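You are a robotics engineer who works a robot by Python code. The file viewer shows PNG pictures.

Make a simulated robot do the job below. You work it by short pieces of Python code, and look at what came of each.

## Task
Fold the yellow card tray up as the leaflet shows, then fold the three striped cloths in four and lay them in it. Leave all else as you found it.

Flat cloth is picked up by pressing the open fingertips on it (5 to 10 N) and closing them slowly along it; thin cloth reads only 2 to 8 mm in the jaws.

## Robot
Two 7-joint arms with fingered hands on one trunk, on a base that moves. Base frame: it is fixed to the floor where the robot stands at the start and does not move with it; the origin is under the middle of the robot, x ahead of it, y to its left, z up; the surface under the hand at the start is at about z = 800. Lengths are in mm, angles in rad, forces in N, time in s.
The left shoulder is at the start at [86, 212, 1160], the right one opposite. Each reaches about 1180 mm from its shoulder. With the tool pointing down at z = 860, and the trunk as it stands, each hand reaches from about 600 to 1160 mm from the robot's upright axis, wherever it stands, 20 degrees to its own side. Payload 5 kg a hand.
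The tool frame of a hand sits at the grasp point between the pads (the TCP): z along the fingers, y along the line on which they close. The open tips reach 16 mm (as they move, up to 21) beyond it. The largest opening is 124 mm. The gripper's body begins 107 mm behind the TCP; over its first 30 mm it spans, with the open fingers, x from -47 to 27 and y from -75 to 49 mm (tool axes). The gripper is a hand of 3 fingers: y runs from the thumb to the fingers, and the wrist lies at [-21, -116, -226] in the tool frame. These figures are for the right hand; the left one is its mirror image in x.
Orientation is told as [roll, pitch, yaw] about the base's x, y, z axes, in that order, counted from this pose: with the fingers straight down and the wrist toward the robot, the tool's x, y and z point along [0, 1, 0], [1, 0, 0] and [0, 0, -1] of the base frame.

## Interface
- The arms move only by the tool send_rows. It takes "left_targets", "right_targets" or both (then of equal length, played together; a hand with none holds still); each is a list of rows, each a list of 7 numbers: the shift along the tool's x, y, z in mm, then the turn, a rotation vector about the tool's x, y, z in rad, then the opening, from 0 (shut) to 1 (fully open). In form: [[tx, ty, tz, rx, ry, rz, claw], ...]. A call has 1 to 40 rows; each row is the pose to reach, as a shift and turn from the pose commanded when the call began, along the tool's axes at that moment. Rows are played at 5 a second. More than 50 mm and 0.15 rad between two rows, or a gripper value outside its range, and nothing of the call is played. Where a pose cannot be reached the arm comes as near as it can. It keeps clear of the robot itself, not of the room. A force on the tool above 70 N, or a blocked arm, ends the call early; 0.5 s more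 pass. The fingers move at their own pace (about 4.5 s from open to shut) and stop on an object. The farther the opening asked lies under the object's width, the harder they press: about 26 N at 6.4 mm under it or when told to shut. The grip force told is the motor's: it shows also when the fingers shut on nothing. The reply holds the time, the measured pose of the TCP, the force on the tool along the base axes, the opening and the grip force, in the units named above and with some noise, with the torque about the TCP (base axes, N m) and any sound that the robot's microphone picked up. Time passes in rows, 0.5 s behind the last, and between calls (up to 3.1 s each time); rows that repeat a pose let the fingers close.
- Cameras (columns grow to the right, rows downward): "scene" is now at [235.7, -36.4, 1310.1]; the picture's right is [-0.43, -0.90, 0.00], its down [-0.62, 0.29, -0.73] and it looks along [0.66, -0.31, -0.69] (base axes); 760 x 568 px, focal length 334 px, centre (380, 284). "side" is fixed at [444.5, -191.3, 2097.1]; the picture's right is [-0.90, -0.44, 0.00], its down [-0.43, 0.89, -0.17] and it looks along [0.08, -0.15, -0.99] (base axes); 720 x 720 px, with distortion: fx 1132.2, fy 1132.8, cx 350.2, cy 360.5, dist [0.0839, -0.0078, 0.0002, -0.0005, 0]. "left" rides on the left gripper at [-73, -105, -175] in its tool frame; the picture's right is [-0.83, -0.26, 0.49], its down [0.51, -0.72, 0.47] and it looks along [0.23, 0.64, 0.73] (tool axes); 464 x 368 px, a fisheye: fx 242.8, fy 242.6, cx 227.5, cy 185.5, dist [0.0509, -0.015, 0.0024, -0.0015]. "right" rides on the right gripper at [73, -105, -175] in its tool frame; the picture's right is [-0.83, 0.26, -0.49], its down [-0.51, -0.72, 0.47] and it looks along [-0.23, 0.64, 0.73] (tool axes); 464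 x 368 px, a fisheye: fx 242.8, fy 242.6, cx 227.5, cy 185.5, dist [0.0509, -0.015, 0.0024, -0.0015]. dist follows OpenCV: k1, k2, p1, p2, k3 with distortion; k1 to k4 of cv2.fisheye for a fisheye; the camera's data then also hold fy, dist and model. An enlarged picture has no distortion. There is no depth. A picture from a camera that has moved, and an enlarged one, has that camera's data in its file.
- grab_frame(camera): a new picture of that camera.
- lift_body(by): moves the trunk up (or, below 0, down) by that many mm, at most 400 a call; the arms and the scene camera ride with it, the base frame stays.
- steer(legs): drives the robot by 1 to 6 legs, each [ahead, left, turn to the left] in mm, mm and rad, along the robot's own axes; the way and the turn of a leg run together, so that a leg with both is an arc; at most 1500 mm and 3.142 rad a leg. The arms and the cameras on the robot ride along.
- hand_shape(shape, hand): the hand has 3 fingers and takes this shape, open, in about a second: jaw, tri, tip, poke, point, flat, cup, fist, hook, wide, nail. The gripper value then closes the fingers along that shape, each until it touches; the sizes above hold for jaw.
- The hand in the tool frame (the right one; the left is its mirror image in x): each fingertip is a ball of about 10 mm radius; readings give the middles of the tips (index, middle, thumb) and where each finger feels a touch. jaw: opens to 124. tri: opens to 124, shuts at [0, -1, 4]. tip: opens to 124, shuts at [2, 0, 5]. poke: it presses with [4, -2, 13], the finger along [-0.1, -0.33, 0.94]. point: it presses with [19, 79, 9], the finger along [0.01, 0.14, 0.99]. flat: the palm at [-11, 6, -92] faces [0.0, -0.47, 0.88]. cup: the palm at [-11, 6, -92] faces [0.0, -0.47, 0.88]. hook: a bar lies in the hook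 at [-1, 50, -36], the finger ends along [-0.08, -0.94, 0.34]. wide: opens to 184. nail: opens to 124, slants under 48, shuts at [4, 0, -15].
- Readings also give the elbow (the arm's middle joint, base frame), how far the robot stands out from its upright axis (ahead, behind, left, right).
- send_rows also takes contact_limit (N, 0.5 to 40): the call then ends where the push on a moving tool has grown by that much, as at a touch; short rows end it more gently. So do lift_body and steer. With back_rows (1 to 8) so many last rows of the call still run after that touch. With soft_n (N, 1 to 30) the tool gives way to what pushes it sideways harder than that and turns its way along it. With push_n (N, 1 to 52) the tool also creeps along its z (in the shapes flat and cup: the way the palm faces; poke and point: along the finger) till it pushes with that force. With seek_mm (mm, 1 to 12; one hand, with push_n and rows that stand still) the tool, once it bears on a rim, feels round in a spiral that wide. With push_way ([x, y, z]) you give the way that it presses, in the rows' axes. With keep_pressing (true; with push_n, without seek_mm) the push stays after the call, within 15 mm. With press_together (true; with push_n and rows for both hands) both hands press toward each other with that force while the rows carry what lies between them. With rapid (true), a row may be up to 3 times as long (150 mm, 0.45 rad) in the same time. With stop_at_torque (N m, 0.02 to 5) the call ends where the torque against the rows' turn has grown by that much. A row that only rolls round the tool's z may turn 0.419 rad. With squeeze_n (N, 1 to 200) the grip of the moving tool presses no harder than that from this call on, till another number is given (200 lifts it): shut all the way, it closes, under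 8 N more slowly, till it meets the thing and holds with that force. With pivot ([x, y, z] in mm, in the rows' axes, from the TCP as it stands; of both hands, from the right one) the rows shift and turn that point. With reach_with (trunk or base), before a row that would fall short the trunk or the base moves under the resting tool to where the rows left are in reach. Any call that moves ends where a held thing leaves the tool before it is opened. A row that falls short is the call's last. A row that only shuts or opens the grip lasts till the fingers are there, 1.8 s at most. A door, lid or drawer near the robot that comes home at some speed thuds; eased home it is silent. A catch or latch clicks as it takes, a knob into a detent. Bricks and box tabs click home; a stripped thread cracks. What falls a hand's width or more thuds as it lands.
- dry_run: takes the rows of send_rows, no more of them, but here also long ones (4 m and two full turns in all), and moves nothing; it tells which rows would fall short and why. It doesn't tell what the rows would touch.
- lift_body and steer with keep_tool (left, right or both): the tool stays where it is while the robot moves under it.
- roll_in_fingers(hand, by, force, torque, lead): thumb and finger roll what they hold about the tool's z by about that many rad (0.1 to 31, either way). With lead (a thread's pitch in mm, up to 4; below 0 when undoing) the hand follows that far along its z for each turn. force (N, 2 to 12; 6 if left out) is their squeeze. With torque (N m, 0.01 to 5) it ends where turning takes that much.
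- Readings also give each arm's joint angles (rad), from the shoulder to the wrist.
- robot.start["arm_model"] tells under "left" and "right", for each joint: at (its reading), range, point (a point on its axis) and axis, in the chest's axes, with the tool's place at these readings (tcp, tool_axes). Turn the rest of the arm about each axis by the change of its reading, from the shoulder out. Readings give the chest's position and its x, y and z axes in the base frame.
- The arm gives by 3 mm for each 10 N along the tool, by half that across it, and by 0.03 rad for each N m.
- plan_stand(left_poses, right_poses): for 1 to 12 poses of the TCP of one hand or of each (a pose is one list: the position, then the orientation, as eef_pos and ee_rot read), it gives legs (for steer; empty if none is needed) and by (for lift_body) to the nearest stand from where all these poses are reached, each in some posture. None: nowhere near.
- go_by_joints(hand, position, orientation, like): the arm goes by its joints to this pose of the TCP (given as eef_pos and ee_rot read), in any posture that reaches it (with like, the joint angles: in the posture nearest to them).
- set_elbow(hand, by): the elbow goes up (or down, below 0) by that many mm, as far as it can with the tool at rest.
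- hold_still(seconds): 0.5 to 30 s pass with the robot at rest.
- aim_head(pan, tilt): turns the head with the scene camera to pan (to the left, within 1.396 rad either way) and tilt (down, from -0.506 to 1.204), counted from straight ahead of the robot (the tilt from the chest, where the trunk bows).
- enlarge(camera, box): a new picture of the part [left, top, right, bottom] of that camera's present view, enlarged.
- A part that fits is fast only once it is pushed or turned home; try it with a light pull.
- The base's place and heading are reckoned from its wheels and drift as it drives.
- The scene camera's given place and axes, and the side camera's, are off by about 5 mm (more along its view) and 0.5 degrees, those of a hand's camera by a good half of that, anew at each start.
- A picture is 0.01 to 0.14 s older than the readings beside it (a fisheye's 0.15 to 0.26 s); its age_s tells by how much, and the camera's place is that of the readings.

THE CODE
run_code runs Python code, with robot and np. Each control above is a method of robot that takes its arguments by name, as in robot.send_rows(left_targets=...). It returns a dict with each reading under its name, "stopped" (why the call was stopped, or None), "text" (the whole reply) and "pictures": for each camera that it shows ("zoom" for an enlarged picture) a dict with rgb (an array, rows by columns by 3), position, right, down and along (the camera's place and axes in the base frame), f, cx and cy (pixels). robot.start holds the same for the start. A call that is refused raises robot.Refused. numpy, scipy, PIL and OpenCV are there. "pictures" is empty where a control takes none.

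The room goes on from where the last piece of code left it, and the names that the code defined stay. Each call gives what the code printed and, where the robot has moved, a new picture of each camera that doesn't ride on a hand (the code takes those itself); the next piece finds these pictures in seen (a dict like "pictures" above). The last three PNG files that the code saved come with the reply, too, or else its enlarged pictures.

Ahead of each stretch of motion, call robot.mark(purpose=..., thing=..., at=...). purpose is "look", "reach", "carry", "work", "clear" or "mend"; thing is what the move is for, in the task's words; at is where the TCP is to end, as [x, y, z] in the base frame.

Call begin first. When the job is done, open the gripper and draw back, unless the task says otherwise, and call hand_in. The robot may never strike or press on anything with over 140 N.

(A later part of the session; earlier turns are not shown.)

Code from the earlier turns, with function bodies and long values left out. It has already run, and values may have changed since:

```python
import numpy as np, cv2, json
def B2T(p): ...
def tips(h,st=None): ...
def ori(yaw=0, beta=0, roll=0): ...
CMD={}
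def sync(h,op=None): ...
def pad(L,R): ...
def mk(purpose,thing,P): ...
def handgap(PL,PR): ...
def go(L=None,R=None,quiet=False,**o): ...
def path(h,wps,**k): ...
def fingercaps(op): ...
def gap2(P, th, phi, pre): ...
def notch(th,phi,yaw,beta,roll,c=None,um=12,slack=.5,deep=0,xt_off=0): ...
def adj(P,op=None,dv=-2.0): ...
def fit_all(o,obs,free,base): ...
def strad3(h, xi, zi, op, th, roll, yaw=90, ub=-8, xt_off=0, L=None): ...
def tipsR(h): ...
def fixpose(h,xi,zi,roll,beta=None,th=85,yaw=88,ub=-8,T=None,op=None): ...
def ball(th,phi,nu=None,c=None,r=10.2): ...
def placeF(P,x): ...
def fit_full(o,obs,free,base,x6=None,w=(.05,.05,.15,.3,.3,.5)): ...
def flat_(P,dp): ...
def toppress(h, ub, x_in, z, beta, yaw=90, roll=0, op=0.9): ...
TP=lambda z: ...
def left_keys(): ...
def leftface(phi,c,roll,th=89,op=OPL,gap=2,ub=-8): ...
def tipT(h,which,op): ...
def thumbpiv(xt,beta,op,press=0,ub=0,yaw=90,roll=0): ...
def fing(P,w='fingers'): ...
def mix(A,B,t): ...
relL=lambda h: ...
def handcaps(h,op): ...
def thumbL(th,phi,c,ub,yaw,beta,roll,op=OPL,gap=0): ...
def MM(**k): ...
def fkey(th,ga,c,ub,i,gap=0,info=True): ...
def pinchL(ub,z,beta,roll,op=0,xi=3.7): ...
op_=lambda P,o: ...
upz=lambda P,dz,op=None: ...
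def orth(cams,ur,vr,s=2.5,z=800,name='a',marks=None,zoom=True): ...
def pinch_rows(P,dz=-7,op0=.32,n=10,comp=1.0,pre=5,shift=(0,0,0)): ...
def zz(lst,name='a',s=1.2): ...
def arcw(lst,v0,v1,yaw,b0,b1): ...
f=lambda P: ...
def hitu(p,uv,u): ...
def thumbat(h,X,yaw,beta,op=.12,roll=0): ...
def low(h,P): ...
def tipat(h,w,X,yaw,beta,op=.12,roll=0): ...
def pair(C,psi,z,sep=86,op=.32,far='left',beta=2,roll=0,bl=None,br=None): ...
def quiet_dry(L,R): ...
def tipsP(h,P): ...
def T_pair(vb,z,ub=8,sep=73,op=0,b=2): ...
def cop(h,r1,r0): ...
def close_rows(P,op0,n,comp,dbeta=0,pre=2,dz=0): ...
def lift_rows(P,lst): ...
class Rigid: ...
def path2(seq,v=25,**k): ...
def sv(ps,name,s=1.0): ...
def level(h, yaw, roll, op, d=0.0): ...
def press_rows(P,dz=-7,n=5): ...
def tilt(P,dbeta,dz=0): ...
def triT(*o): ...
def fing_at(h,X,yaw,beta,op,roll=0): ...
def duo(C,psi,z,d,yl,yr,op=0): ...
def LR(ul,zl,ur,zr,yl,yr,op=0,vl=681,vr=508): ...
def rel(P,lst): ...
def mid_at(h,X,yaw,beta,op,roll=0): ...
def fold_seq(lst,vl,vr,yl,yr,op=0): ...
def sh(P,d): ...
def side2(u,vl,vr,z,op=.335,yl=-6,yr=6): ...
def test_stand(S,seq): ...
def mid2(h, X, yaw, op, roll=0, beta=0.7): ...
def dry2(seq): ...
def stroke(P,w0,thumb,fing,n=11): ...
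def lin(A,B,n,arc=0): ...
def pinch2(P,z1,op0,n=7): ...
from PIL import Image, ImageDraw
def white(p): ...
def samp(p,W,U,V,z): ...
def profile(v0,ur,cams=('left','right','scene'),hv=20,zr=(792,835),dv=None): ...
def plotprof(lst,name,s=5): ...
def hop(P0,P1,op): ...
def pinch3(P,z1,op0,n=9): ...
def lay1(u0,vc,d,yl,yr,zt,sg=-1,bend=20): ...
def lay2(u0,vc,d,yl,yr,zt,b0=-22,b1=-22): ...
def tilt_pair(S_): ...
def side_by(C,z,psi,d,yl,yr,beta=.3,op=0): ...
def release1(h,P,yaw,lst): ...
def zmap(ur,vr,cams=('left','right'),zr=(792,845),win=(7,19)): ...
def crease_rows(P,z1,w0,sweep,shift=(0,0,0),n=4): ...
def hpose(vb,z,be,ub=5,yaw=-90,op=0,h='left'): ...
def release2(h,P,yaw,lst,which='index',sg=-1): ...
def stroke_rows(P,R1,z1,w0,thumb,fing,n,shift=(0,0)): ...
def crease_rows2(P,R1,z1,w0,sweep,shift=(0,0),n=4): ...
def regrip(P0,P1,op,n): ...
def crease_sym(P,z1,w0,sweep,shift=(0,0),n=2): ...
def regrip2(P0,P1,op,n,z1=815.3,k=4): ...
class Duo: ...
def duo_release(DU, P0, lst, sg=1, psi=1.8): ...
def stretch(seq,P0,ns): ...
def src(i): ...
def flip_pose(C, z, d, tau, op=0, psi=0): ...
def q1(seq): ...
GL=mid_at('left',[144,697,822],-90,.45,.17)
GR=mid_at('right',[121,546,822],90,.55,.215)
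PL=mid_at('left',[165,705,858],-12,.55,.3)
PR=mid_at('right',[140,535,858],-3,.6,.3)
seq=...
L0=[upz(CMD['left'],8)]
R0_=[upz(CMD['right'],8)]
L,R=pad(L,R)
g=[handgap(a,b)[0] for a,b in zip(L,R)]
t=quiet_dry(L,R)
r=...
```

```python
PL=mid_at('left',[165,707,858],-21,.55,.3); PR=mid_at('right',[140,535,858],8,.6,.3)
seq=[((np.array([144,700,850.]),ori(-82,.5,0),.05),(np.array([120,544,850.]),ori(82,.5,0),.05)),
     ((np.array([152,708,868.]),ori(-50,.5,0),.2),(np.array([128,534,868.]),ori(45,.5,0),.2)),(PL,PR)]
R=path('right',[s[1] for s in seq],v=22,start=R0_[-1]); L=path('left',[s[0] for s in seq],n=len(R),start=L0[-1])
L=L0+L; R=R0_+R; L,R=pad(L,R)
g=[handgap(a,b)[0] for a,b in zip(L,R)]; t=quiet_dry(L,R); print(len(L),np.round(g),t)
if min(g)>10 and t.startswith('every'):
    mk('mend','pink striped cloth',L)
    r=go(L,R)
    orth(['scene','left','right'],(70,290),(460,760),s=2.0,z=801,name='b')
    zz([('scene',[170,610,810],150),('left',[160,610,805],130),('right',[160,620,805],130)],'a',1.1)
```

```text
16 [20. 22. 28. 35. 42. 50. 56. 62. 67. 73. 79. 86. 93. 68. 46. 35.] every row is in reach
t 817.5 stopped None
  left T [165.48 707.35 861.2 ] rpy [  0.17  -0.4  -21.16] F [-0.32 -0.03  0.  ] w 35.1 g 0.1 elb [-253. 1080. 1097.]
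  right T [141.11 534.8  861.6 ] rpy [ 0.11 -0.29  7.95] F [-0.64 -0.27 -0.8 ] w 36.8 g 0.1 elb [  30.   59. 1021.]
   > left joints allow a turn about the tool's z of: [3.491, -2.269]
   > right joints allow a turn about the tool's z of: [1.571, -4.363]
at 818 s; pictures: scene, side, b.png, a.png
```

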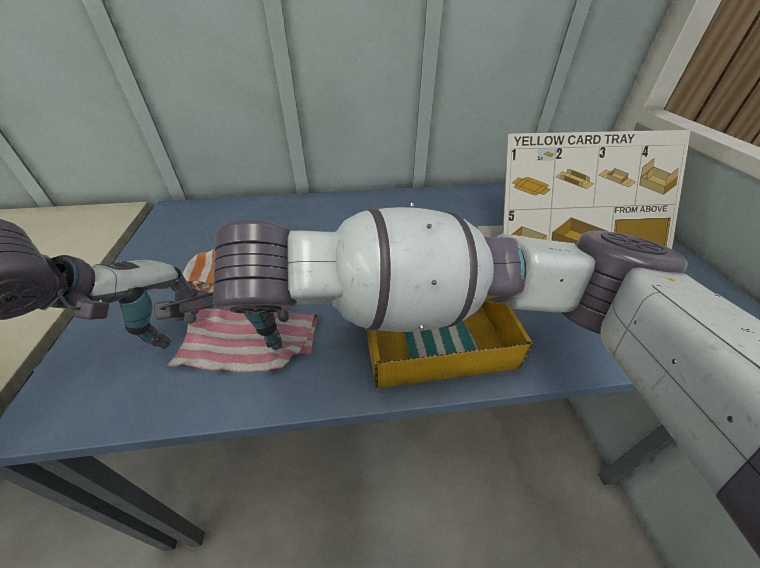

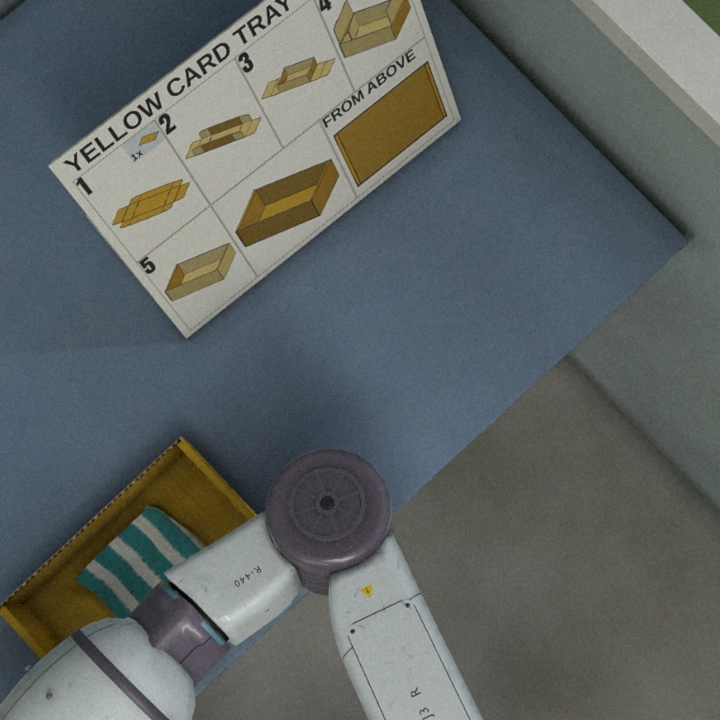

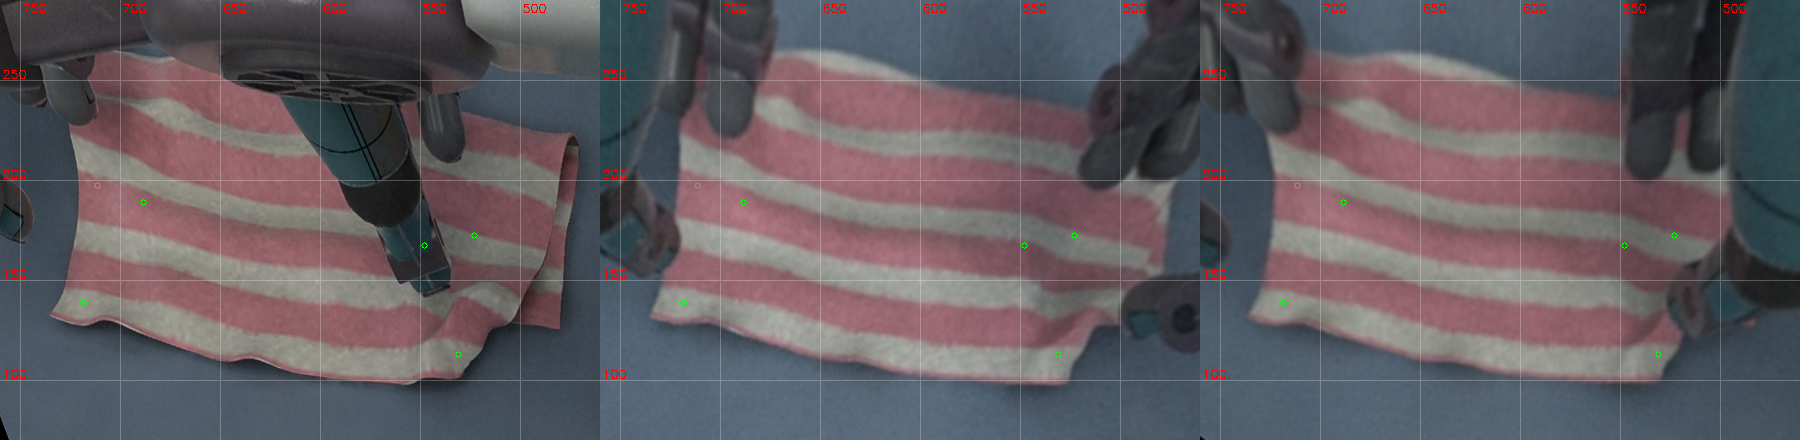

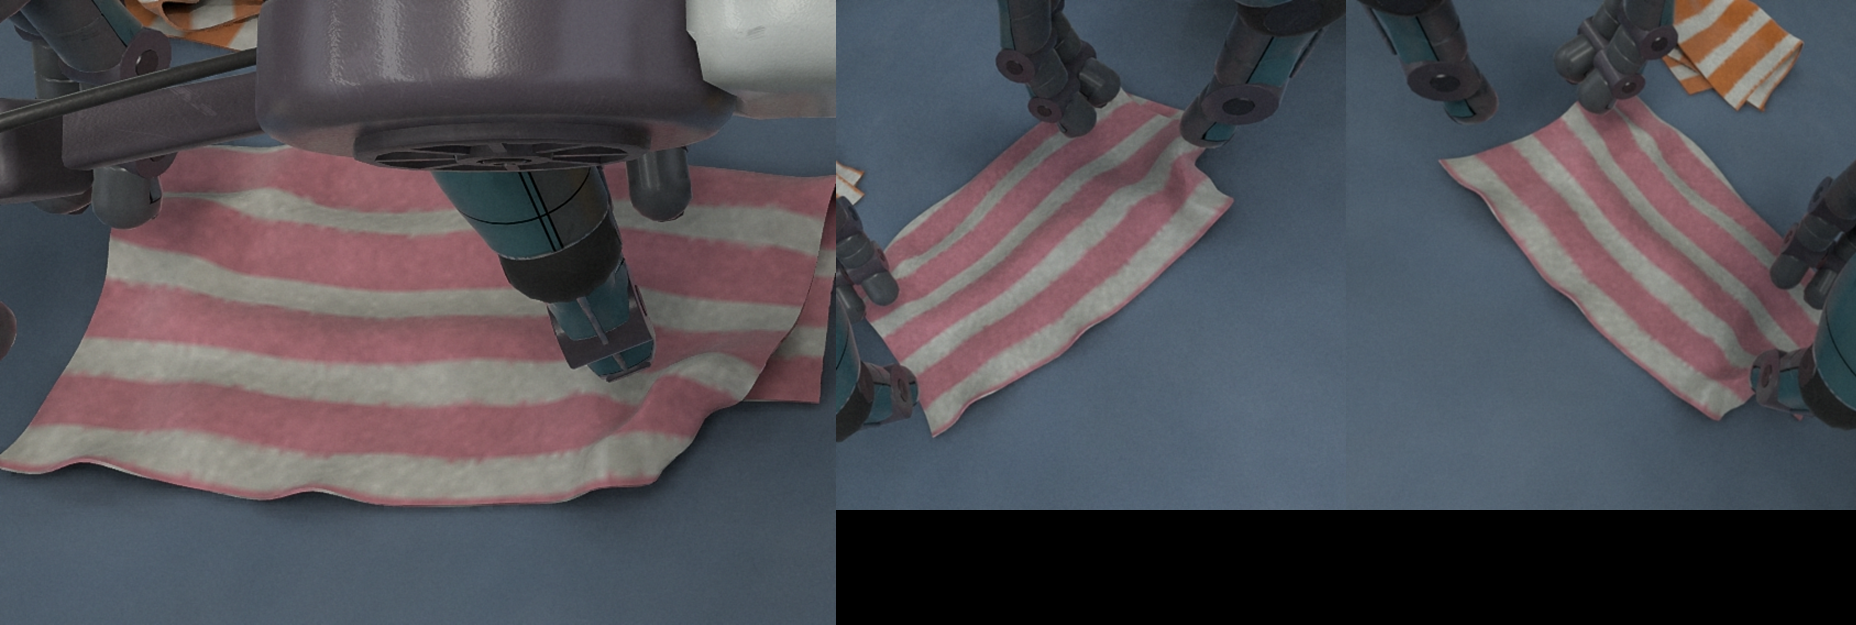

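```python
zz([('scene',[120,525,805],45),('left',[120,525,805],55),('right',[120,525,805],45)],'a',1.2)
zz([('scene',[140,715,805],45),('left',[140,705,805],45),('right',[140,715,805],55)],'b',1.2)
zz([('scene',[130,610,805],140)],'c',2.0)
```

```text
at 818 s; pictures: c.png
```

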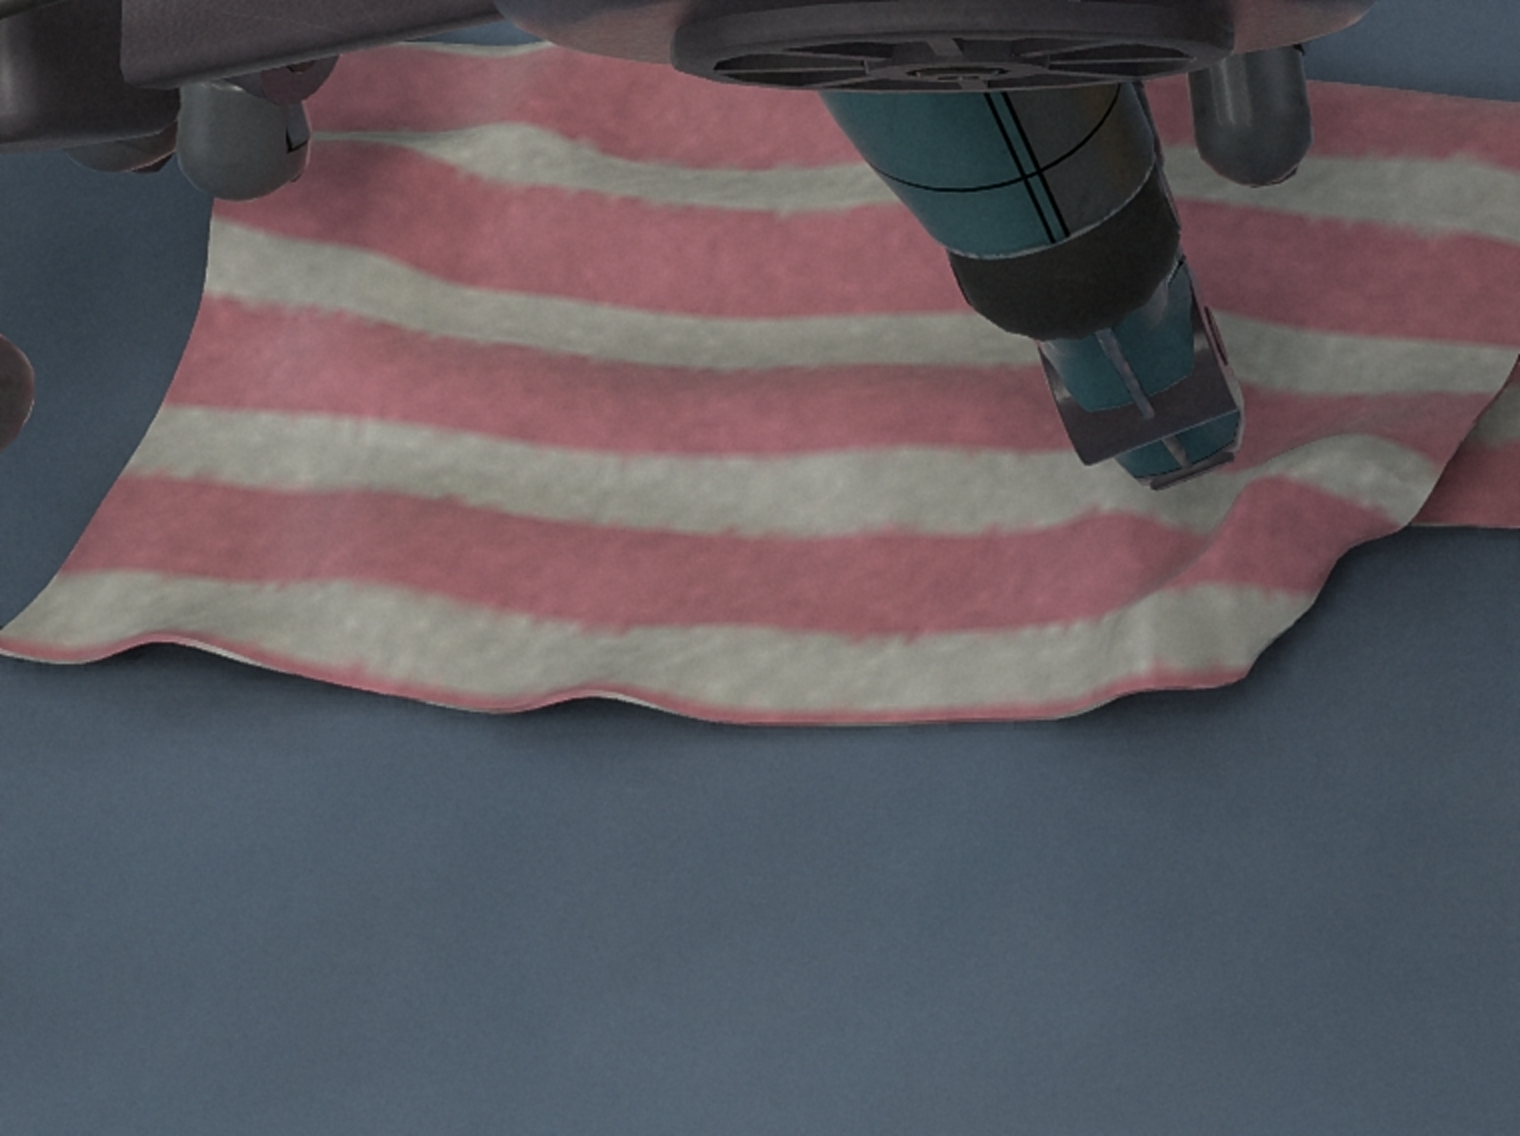

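View /tmp/a.png

```text
The path /tmp/a.png does not exist. Please provide a valid path.
```

```python
import os; print(os.getcwd())
zz([('scene',[120,525,805],45),('left',[120,525,805],55),('right',[120,525,805],45)],'d',1.2)
zz([('scene',[140,715,805],45),('left',[140,705,805],45),('right',[140,715,805],55)],'e',1.2)
```

```text
/workdir/runs/start0
at 818 s; pictures: none, as the robot has not moved
```

```python
print([(f,os.path.getsize(f),Image.open(f).size) for f in os.listdir('.') if f.endswith('.png')][:20])
zz([('scene',[120,525,805],45),('left',[120,525,805],55),('right',[120,525,805],45)],'a',1.0)
zz([('scene',[140,715,805],45),('left',[140,705,805],45),('right',[140,715,805],55)],'b',1.0)
```

```text
[('a.png', 1291942, (2026, 682)), ('c.png', 1420767, (1520, 1136)), ('d.png', 1292261, (2026, 682)), ('e.png', 1289856, (2026, 682)), ('b.png', 1289956, (2026, 682))]
at 818 s; pictures: a.png, b.png
```

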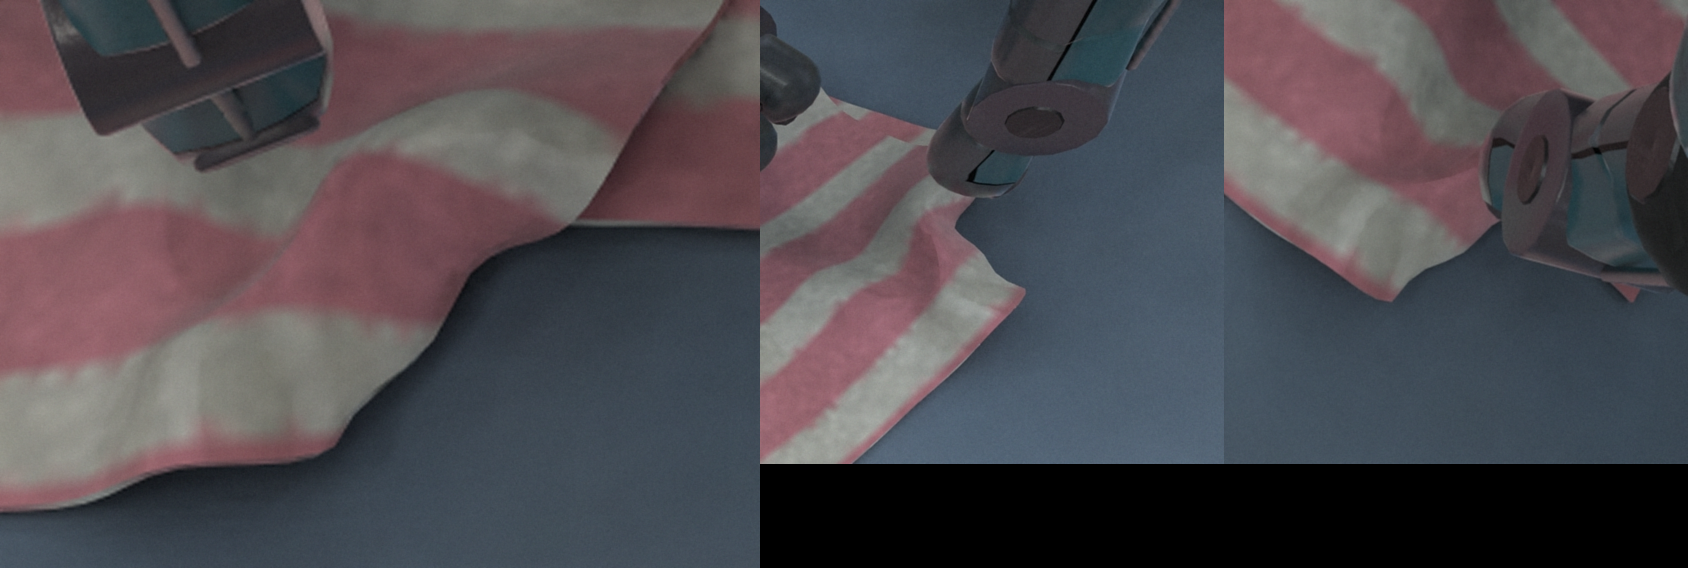

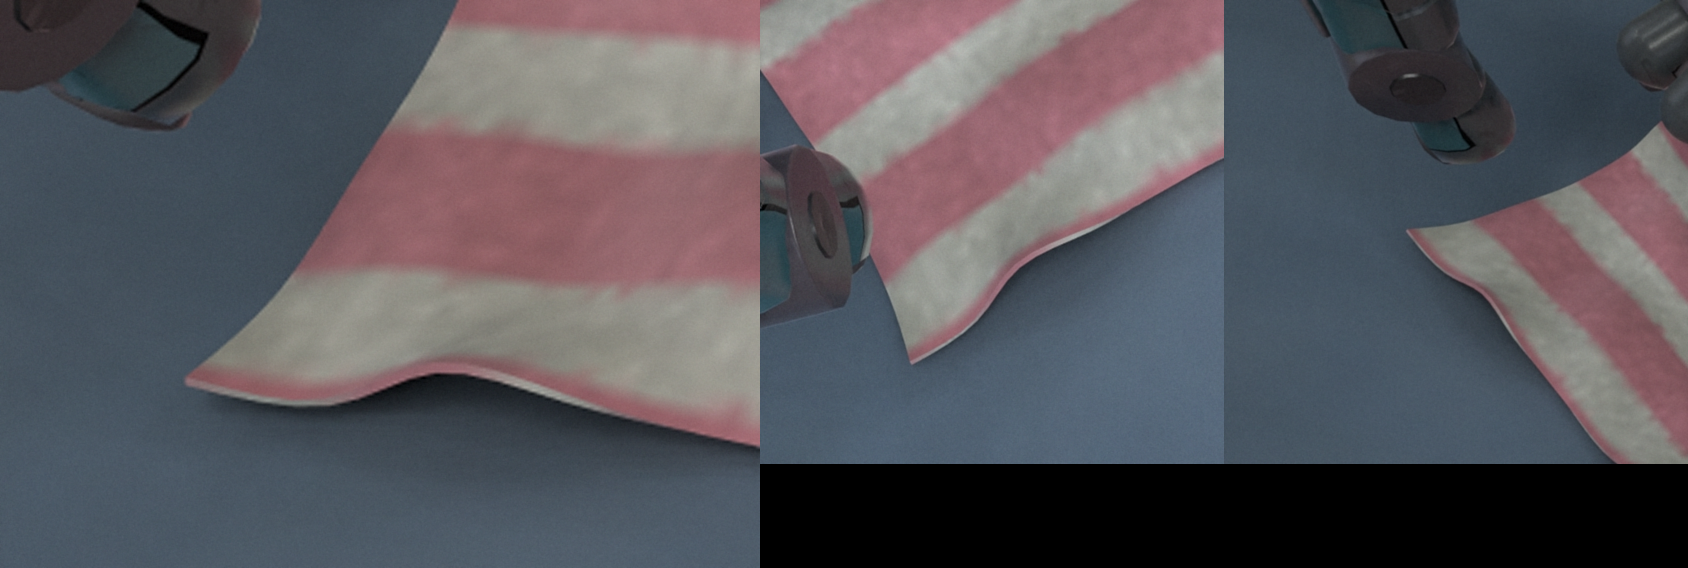

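```python
op=.31
GL=mid_at('left',[164.5,706,820],-21,1.4,op); GR=mid_at('right',[137.5,545,820],15,1.4,op)
print(tipsP('left',GL),tipsP('right',GR),handgap(GL,GR))
L=lin(CMD['left'],upz(GL,14),2)+[GL]; R=lin(CMD['right'],upz(GR,14),2)+[GR]
mk('reach','pink striped cloth',L); FREE=go(L,R,quiet=True)
print(FREE['left_ft_force'],FREE['right_ft_force'],GL[0],GR[0])
if not FREE['stopped']:
    mk('mend','pink striped cloth',L)
    r=go(press_rows(GL,-8,5),press_rows(GR,-8,5),push_n=8)
    for h in('left','right'): print(h,cop(h,r,FREE),B2T(tips(h)).round(1).tolist(),r[h+'_fingertips'])
    orth(['scene','left','right'],(70,290),(460,760),s=2.0,z=801,name='b')
```

```text
[array([188.8, 687.4, 820.1]), array([197.8, 709.8, 820.1]), array([137. , 716.6, 819.9])] [array([163.6, 561. , 820.1]), array([170.2, 537.7, 820.1]), array([109. , 537.4, 819.9])] (np.float64(43.6), 'cam', 'cam')
[-0.2, 0.2, 0.0] [-0.7, 0.4, -0.7] [164.81 705.87 824.52] [137.82 545.09 824.52]
t 820.2 stopped None
  left T [164.56 706.19 815.2 ] rpy [  0.    -1.03 -21.04] F [0.68 0.94 9.8 ] w 36.2 g 0.1 elb [-254. 1077. 1081.]
  right T [137.47 545.1  814.6 ] rpy [ 0.   -1.03 14.94] F [-0.59 -0.91  8.9 ] w 38.0 g 0.1 elb [ 21.  53. 999.]
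   > left_mean force: [0.37, 0.73, 10.18]
   > left_touch: [-, -, [-4.4, -33.9, 16.9]]
   > right_mean force: [-0.99, -0.43, 10.44]
   > right_touch: [-, -, [5.3, -33.5, 16.5]]
   > left joints allow a turn about the tool's z of: [3.491, -2.269]
   > right joints allow a turn about the tool's z of: [1.571, -4.189]
left (array([  0.8,   0.2, -10.2]), np.float64(-1.4), np.float64(-34.4)) [[188.4, 688.4, 809.7], [196.4, 710.2, 810.5], [138.0, 717.4, 810.7]] [[-8.1, 28.5, 6.0], [15.2, 28.2, 5.2], [0.9, -28.9, 4.0]]
right (array([ -0.9,   0. , -11.1]), np.float64(7.3), np.float64(-20.9)) [[162.1, 561.1, 810.6], [169.1, 537.6, 810.0], [109.7, 537.5, 811.5]] [[9.1, 27.8, 4.5], [-15.4, 28.5, 5.1], [-0.2, -28.8, 2.6]]
at 820 s; pictures: scene, side, b.png
```

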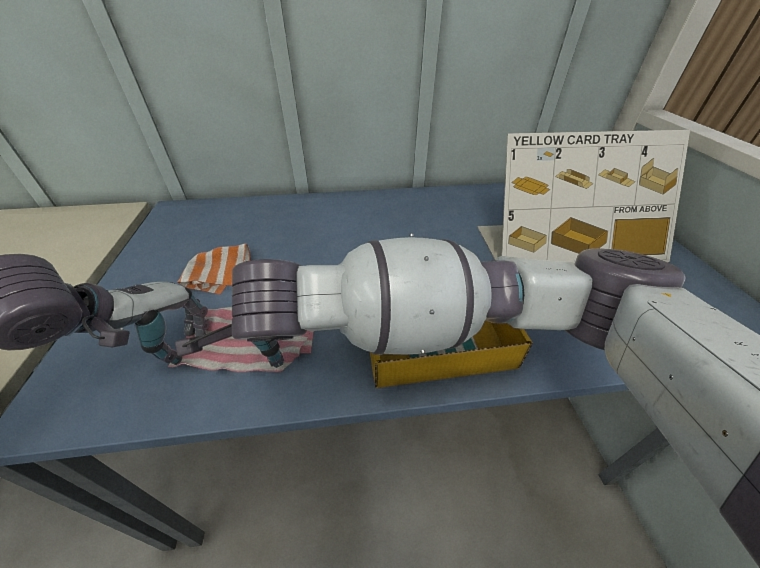

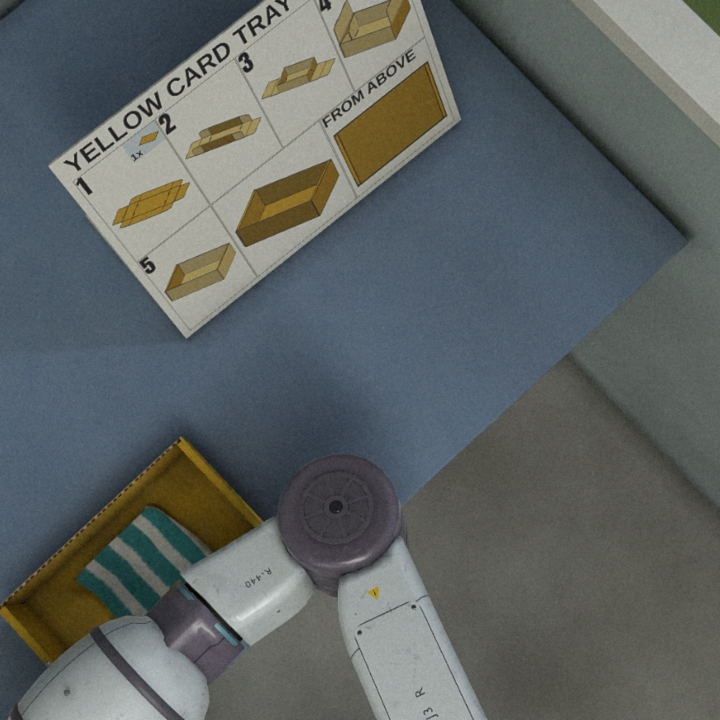

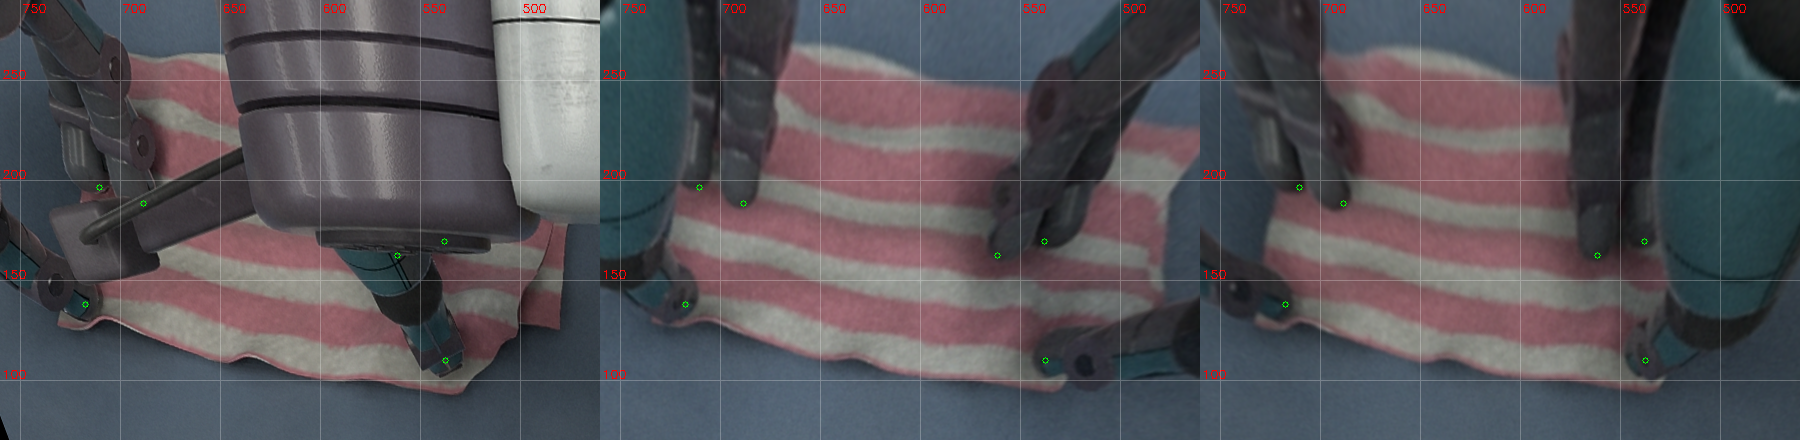

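```python
AL=op_(tilt(CMD['left'],-.8),op); AR=op_(tilt(CMD['right'],-.55),op)
w0=op*124
def close_to_fingers(A,w0,n,k=.85):
    S_=stroke(A,w0,-w0*k,-w0*(1-k),n); S_=[(p,R_,max(o,0)) for p,R_,o in S_]
    return S_+[op_(S_[-1],0)]*2
L=[AL,AL]+close_to_fingers(AL,w0,10); R=[AR,AR]+close_to_fingers(AR,w0,10)
mk('mend','pink striped cloth',L)
r=go(L,R,push_n=8); CMD['left']=op_(CMD['left'],0); CMD['right']=op_(CMD['right'],0)
for h in('left','right'): print(h,cop(h,r,FREE),B2T(tips(h)).round(1).tolist(),r[h+'_fingertips'])
orth(['scene','left','right'],(70,290),(460,760),s=2.0,z=801,name='b')
zz([('scene',[170,610,810],150),('left',[170,690,810],70),('right',[150,555,810],70)],'a',1.1)
```

```text
t 823.5 stopped None
  left T [176.95 701.37 814.3 ] rpy [  0.    -0.8  -21.04] F [-1.21  0.03  8.9 ] w 4.3 g 25.6 elb [-242. 1071. 1075.]
  right T [150.13 549.31 813.7 ] rpy [ 0.11 -1.32 14.99] F [-2.99  0.13  8.5 ] w 10.1 g 26.1 elb [ 22.  56. 999.]
   > left_mean force: [-1.28, 1.0, 8.67]
   > right_mean force: [-2.71, 0.32, 8.73]
   > left joints allow a turn about the tool's z of: [3.491, -2.269]
   > right joints allow a turn about the tool's z of: [1.571, -4.189]
left (array([-0.2, -1.2, -8.7]), np.float64(-2.2), np.float64(4.5)) [[183.2, 689.6, 810.9], [191.1, 712.3, 811.3], [170.9, 702.8, 812.6]] [[-8.8, 10.0, 3.5], [15.3, 9.2, 3.1], [-0.9, -6.2, 1.6]]
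right (array([-0.3, -1.8, -9.5]), np.float64(11.1), np.float64(16.2)) [[160.5, 560.0, 810.1], [165.0, 537.2, 811.2], [142.4, 550.9, 812.7]] [[7.6, 12.7, 3.9], [-15.6, 11.2, 2.7], [3.5, -7.1, 0.8]]
at 824 s; pictures: scene, side, b.png, a.png
```

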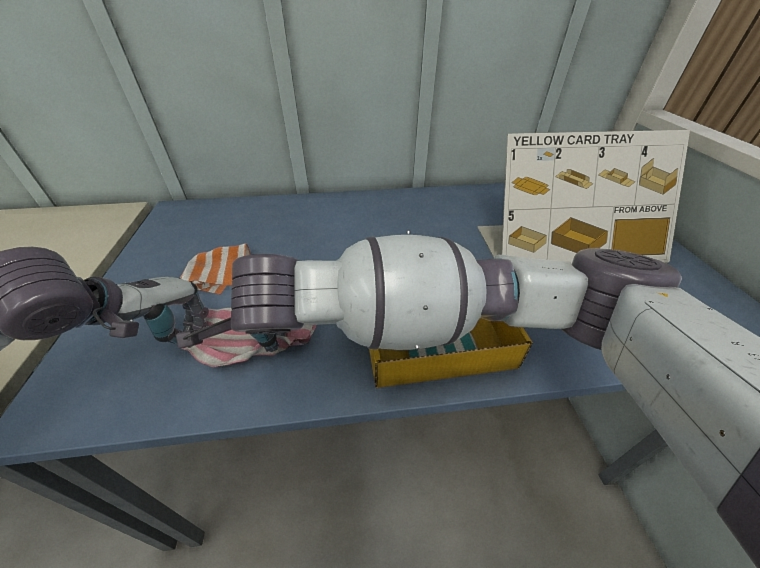

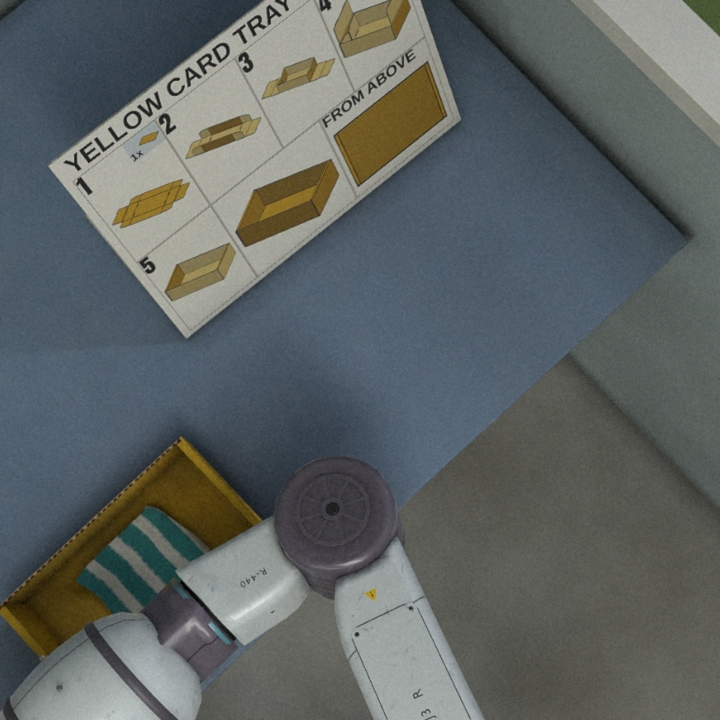

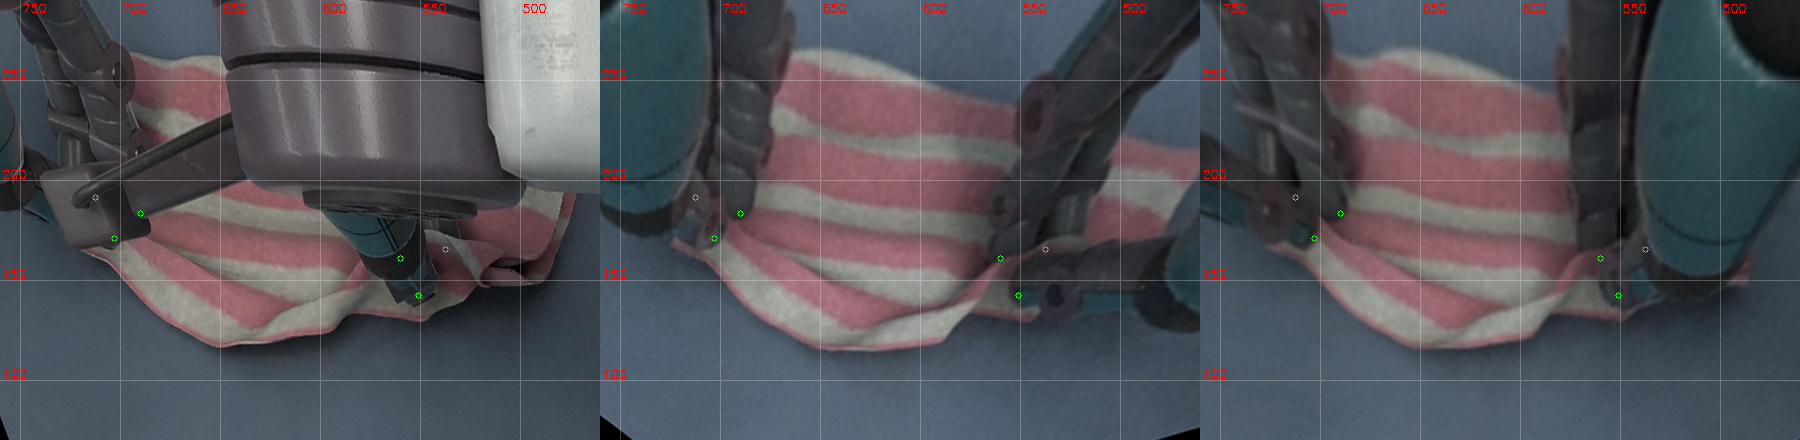

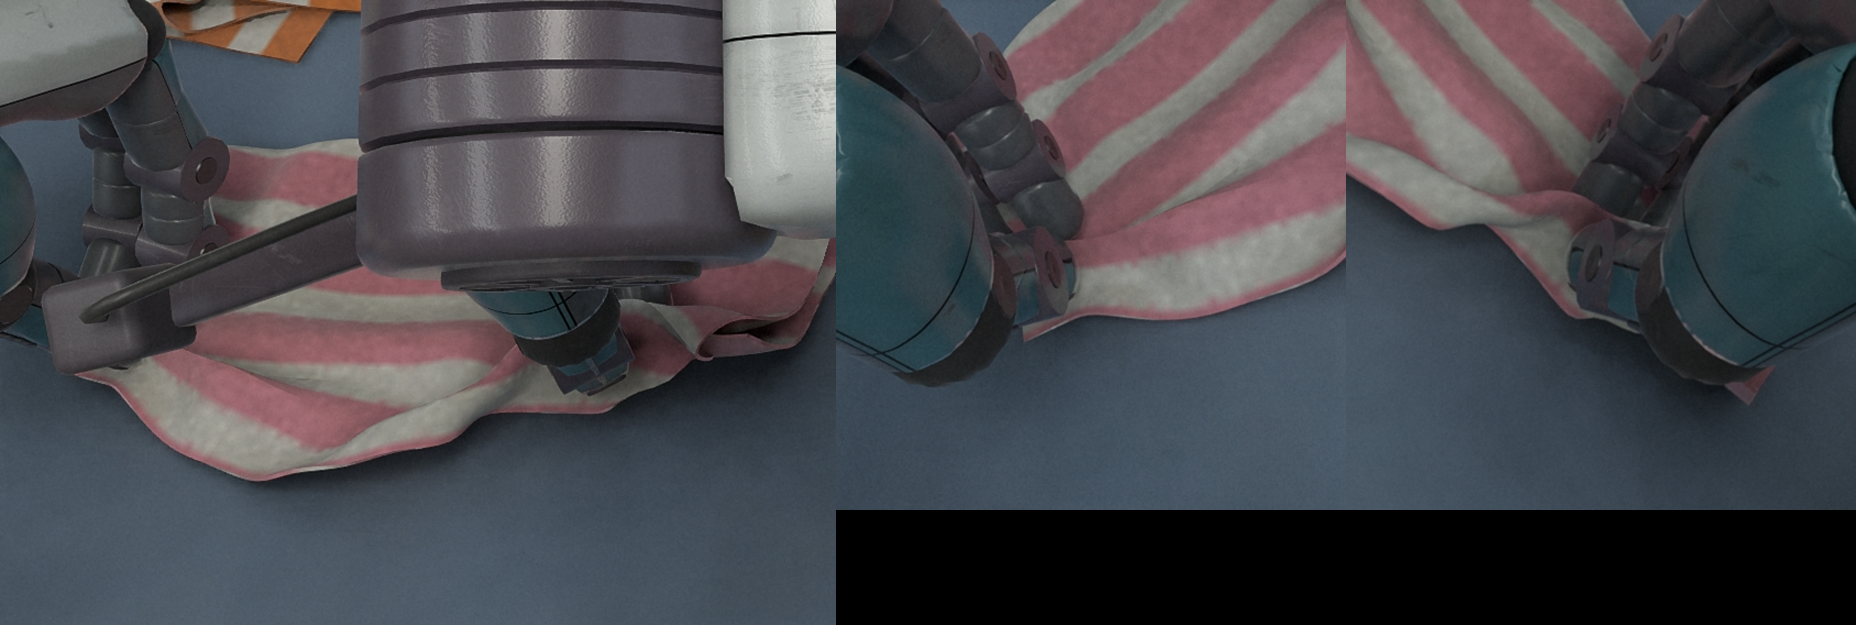

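```python
zs=(5,12,22,35,50,66,82,95)
L=[(CMD['left'][0]+[z*.05,z*.08,z],CMD['left'][1],0) for z in zs]; R=[(CMD['right'][0]+[z*.1,-z*.08,z],CMD['right'][1],0) for z in zs]
mk('mend','pink striped cloth',L)
r=go(L,R); sync('left',0); sync('right',0)
zz([('scene',[170,610,840],160),('left',[170,590,850],120),('right',[160,600,850],120)],'a',1.1)
zz([('scene',[160,540,860],70),('left',[160,540,870],80),('right',[160,540,860],80)],'b',1.1)
```

```text
t 825.6 stopped None
  left T [182.28 708.76 904.6 ] rpy [  0.    -0.52 -21.16] F [-0.18 -0.08 -0.3 ] w 2.9 g 25.9 elb [-241. 1075. 1100.]
  right T [161.59 542.35 903.9 ] rpy [-0.11 -0.92 14.94] F [-0.71  0.13 -1.1 ] w 4.3 g 25.9 elb [  37.   56. 1046.]
   > left joints allow a turn about the tool's z of: [3.491, -2.269]
   > right joints allow a turn about the tool's z of: [1.745, -4.189]
at 826 s; pictures: scene, side, a.png, b.png
```

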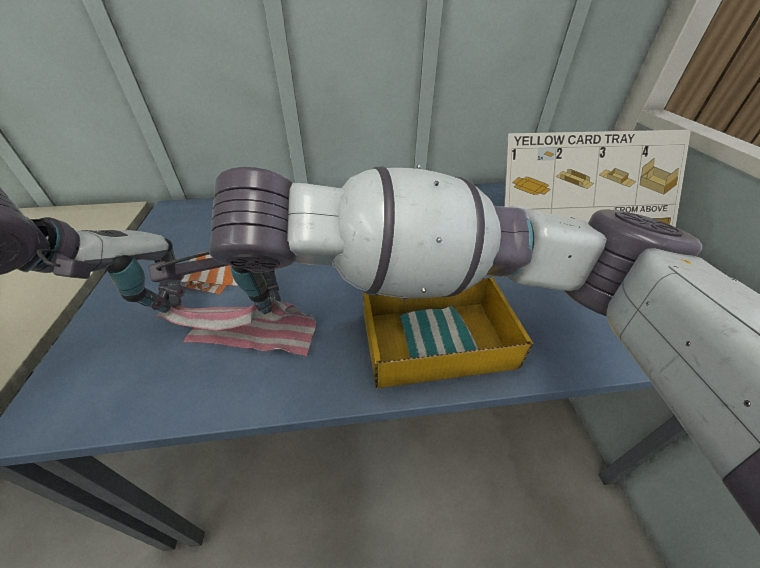

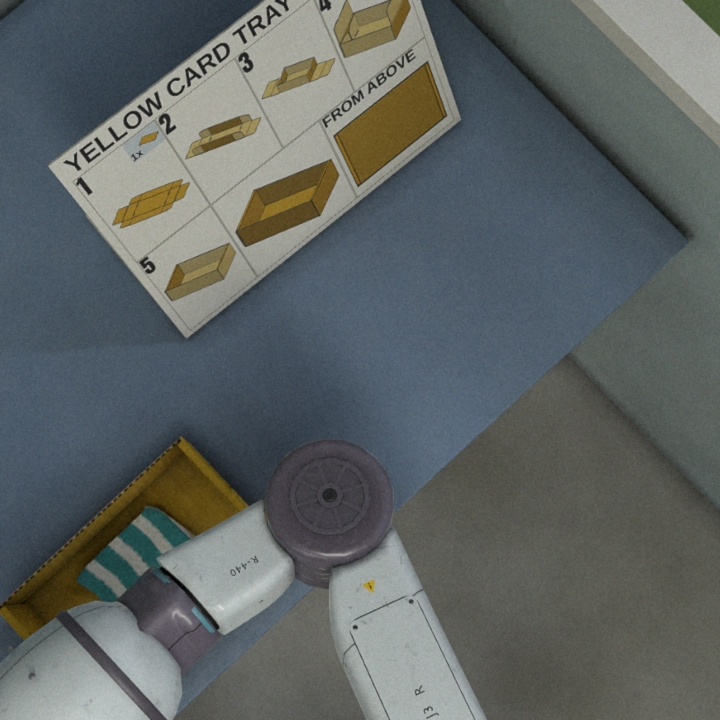

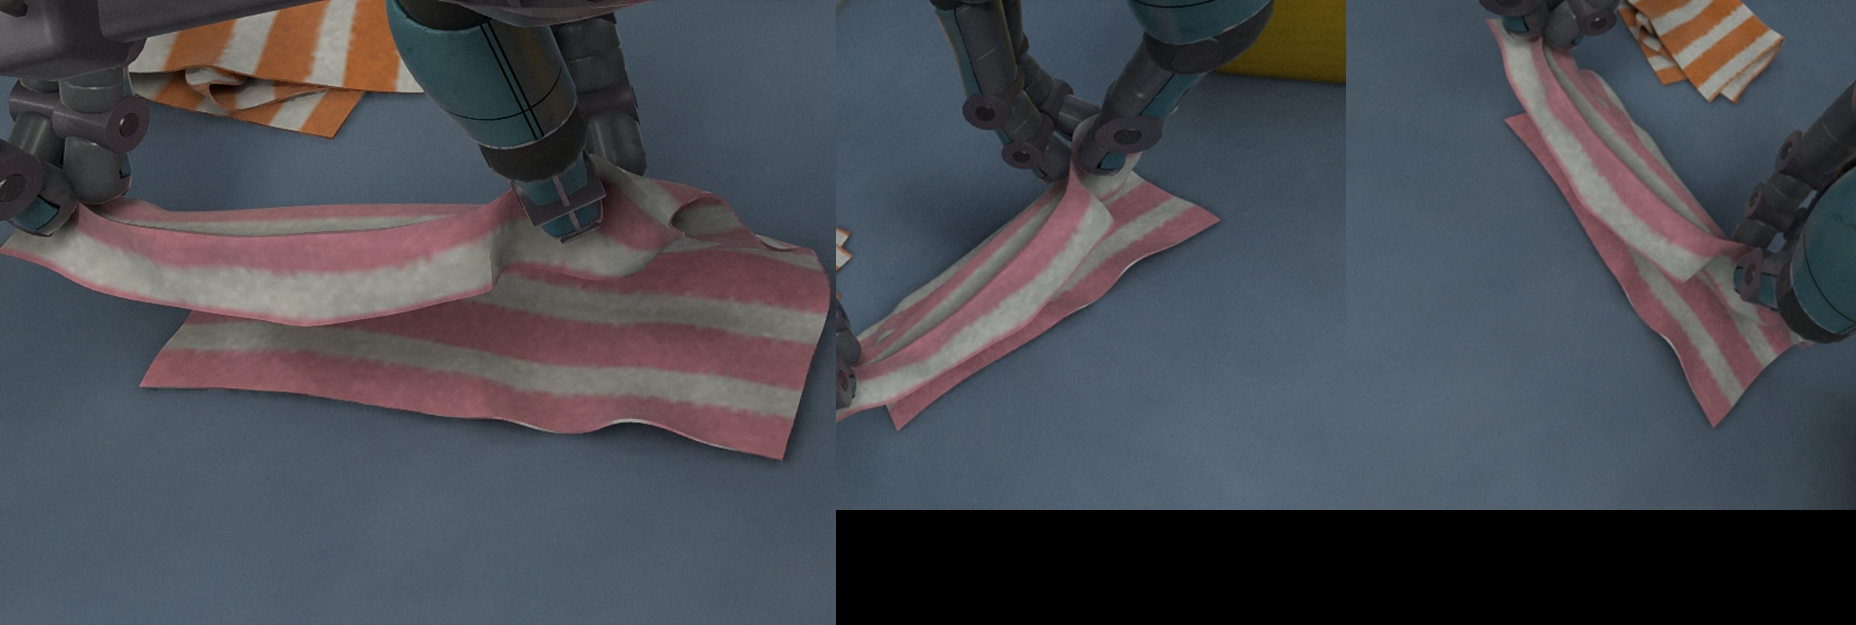

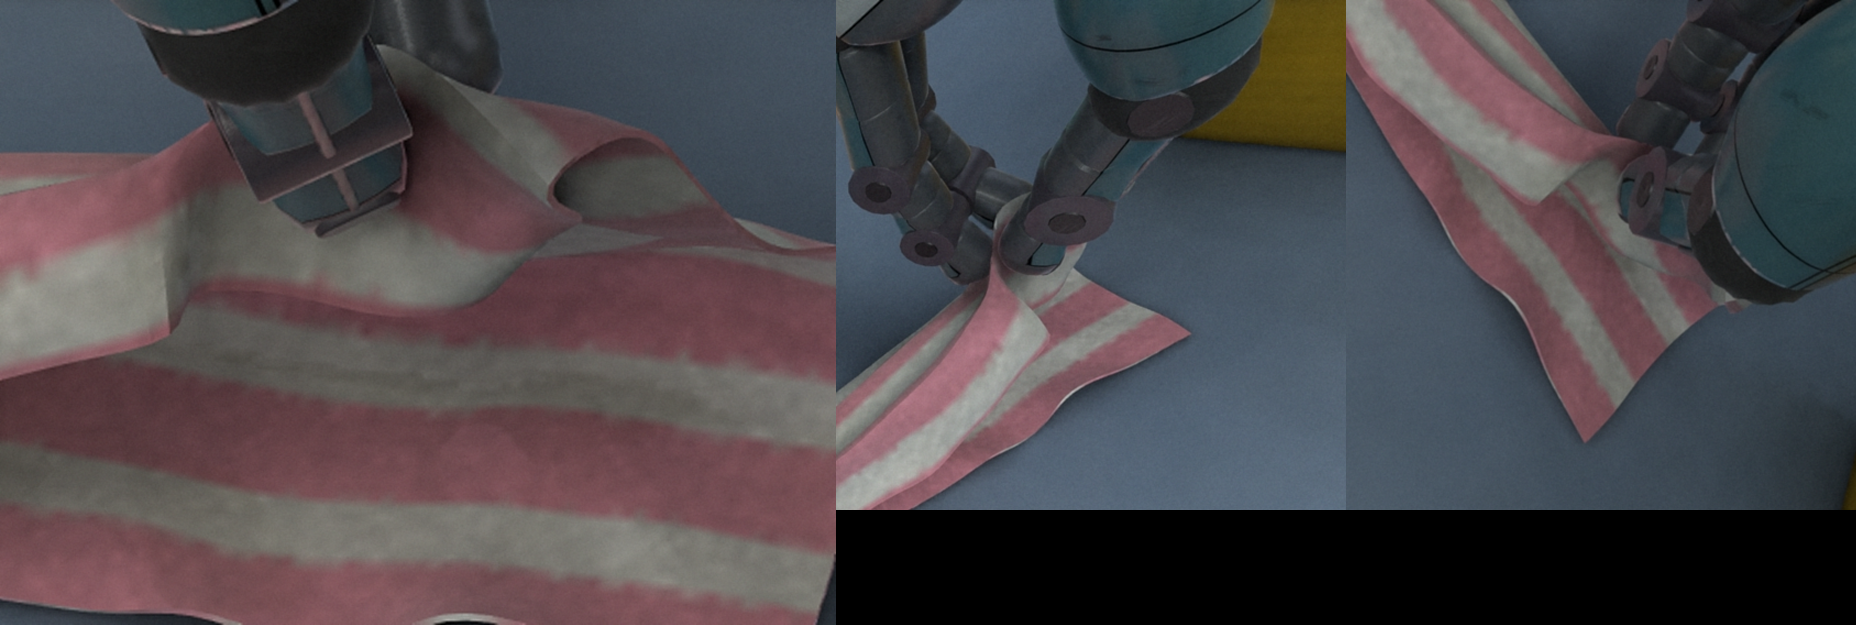

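```python
pl,pr=CMD['left'][0],CMD['right'][0]; d0=np.linalg.norm((pl-pr)[:2]); psi0=-np.degrees(np.arctan2(pl[0]-pr[0],pl[1]-pr[1])); print(d0,psi0)
YL,YR=-21.16-psi0,14.94-psi0; d1=d0+4
seqA=[side_by((178,618),965,-5,d0+2,YL,YR,0),side_by((150,592),1030,-2,d1,YL,YR,-6),side_by((85,568),1032,0,d1,YL,YR,-15)]
seqB=[side_by((100,568),985,0,d1,YL,YR,-20),side_by((175,568),900,0,d1,YL,YR,-28),side_by((245,568),835,0,d1,YL,YR,-32)]
print(q1(seqA+seqB))
L,R=path2(seqA,v=20); t=quiet_dry(L,R); print(t,len(L),min(handgap(a,b)[0] for a,b in zip(L,R)))
if t.startswith('every'):
    mk('mend','pink striped cloth',L)
    r=go(L,R)
    zz([('scene',[85,560,915],190),('left',[85,560,920],140),('right',[85,560,920],140)],'a',1.1)
```

```text
167.68831205543216 -7.088664229869541
every row is in reach
every row is in reach 13 46.3
t 829.3 stopped None
  left T [  85.53  653.19 1031.8 ] rpy [ -3.5   14.38 -14.4 ] F [-0.03 -1.21  0.1 ] w 2.9 g 26.4 elb [-187. 1056. 1139.]
  right T [  84.86  482.17 1032.6 ] rpy [ 5.9  13.87 22.62] F [-0.37  1.37 -0.8 ] w 4.1 g 25.7 elb [  29.    9. 1106.]
   > left joints allow a turn about the tool's z of: [3.665, -2.443]
   > right joints allow a turn about the tool's z of: [2.618, -3.84]
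at 832 s; pictures: scene, side, a.png
```

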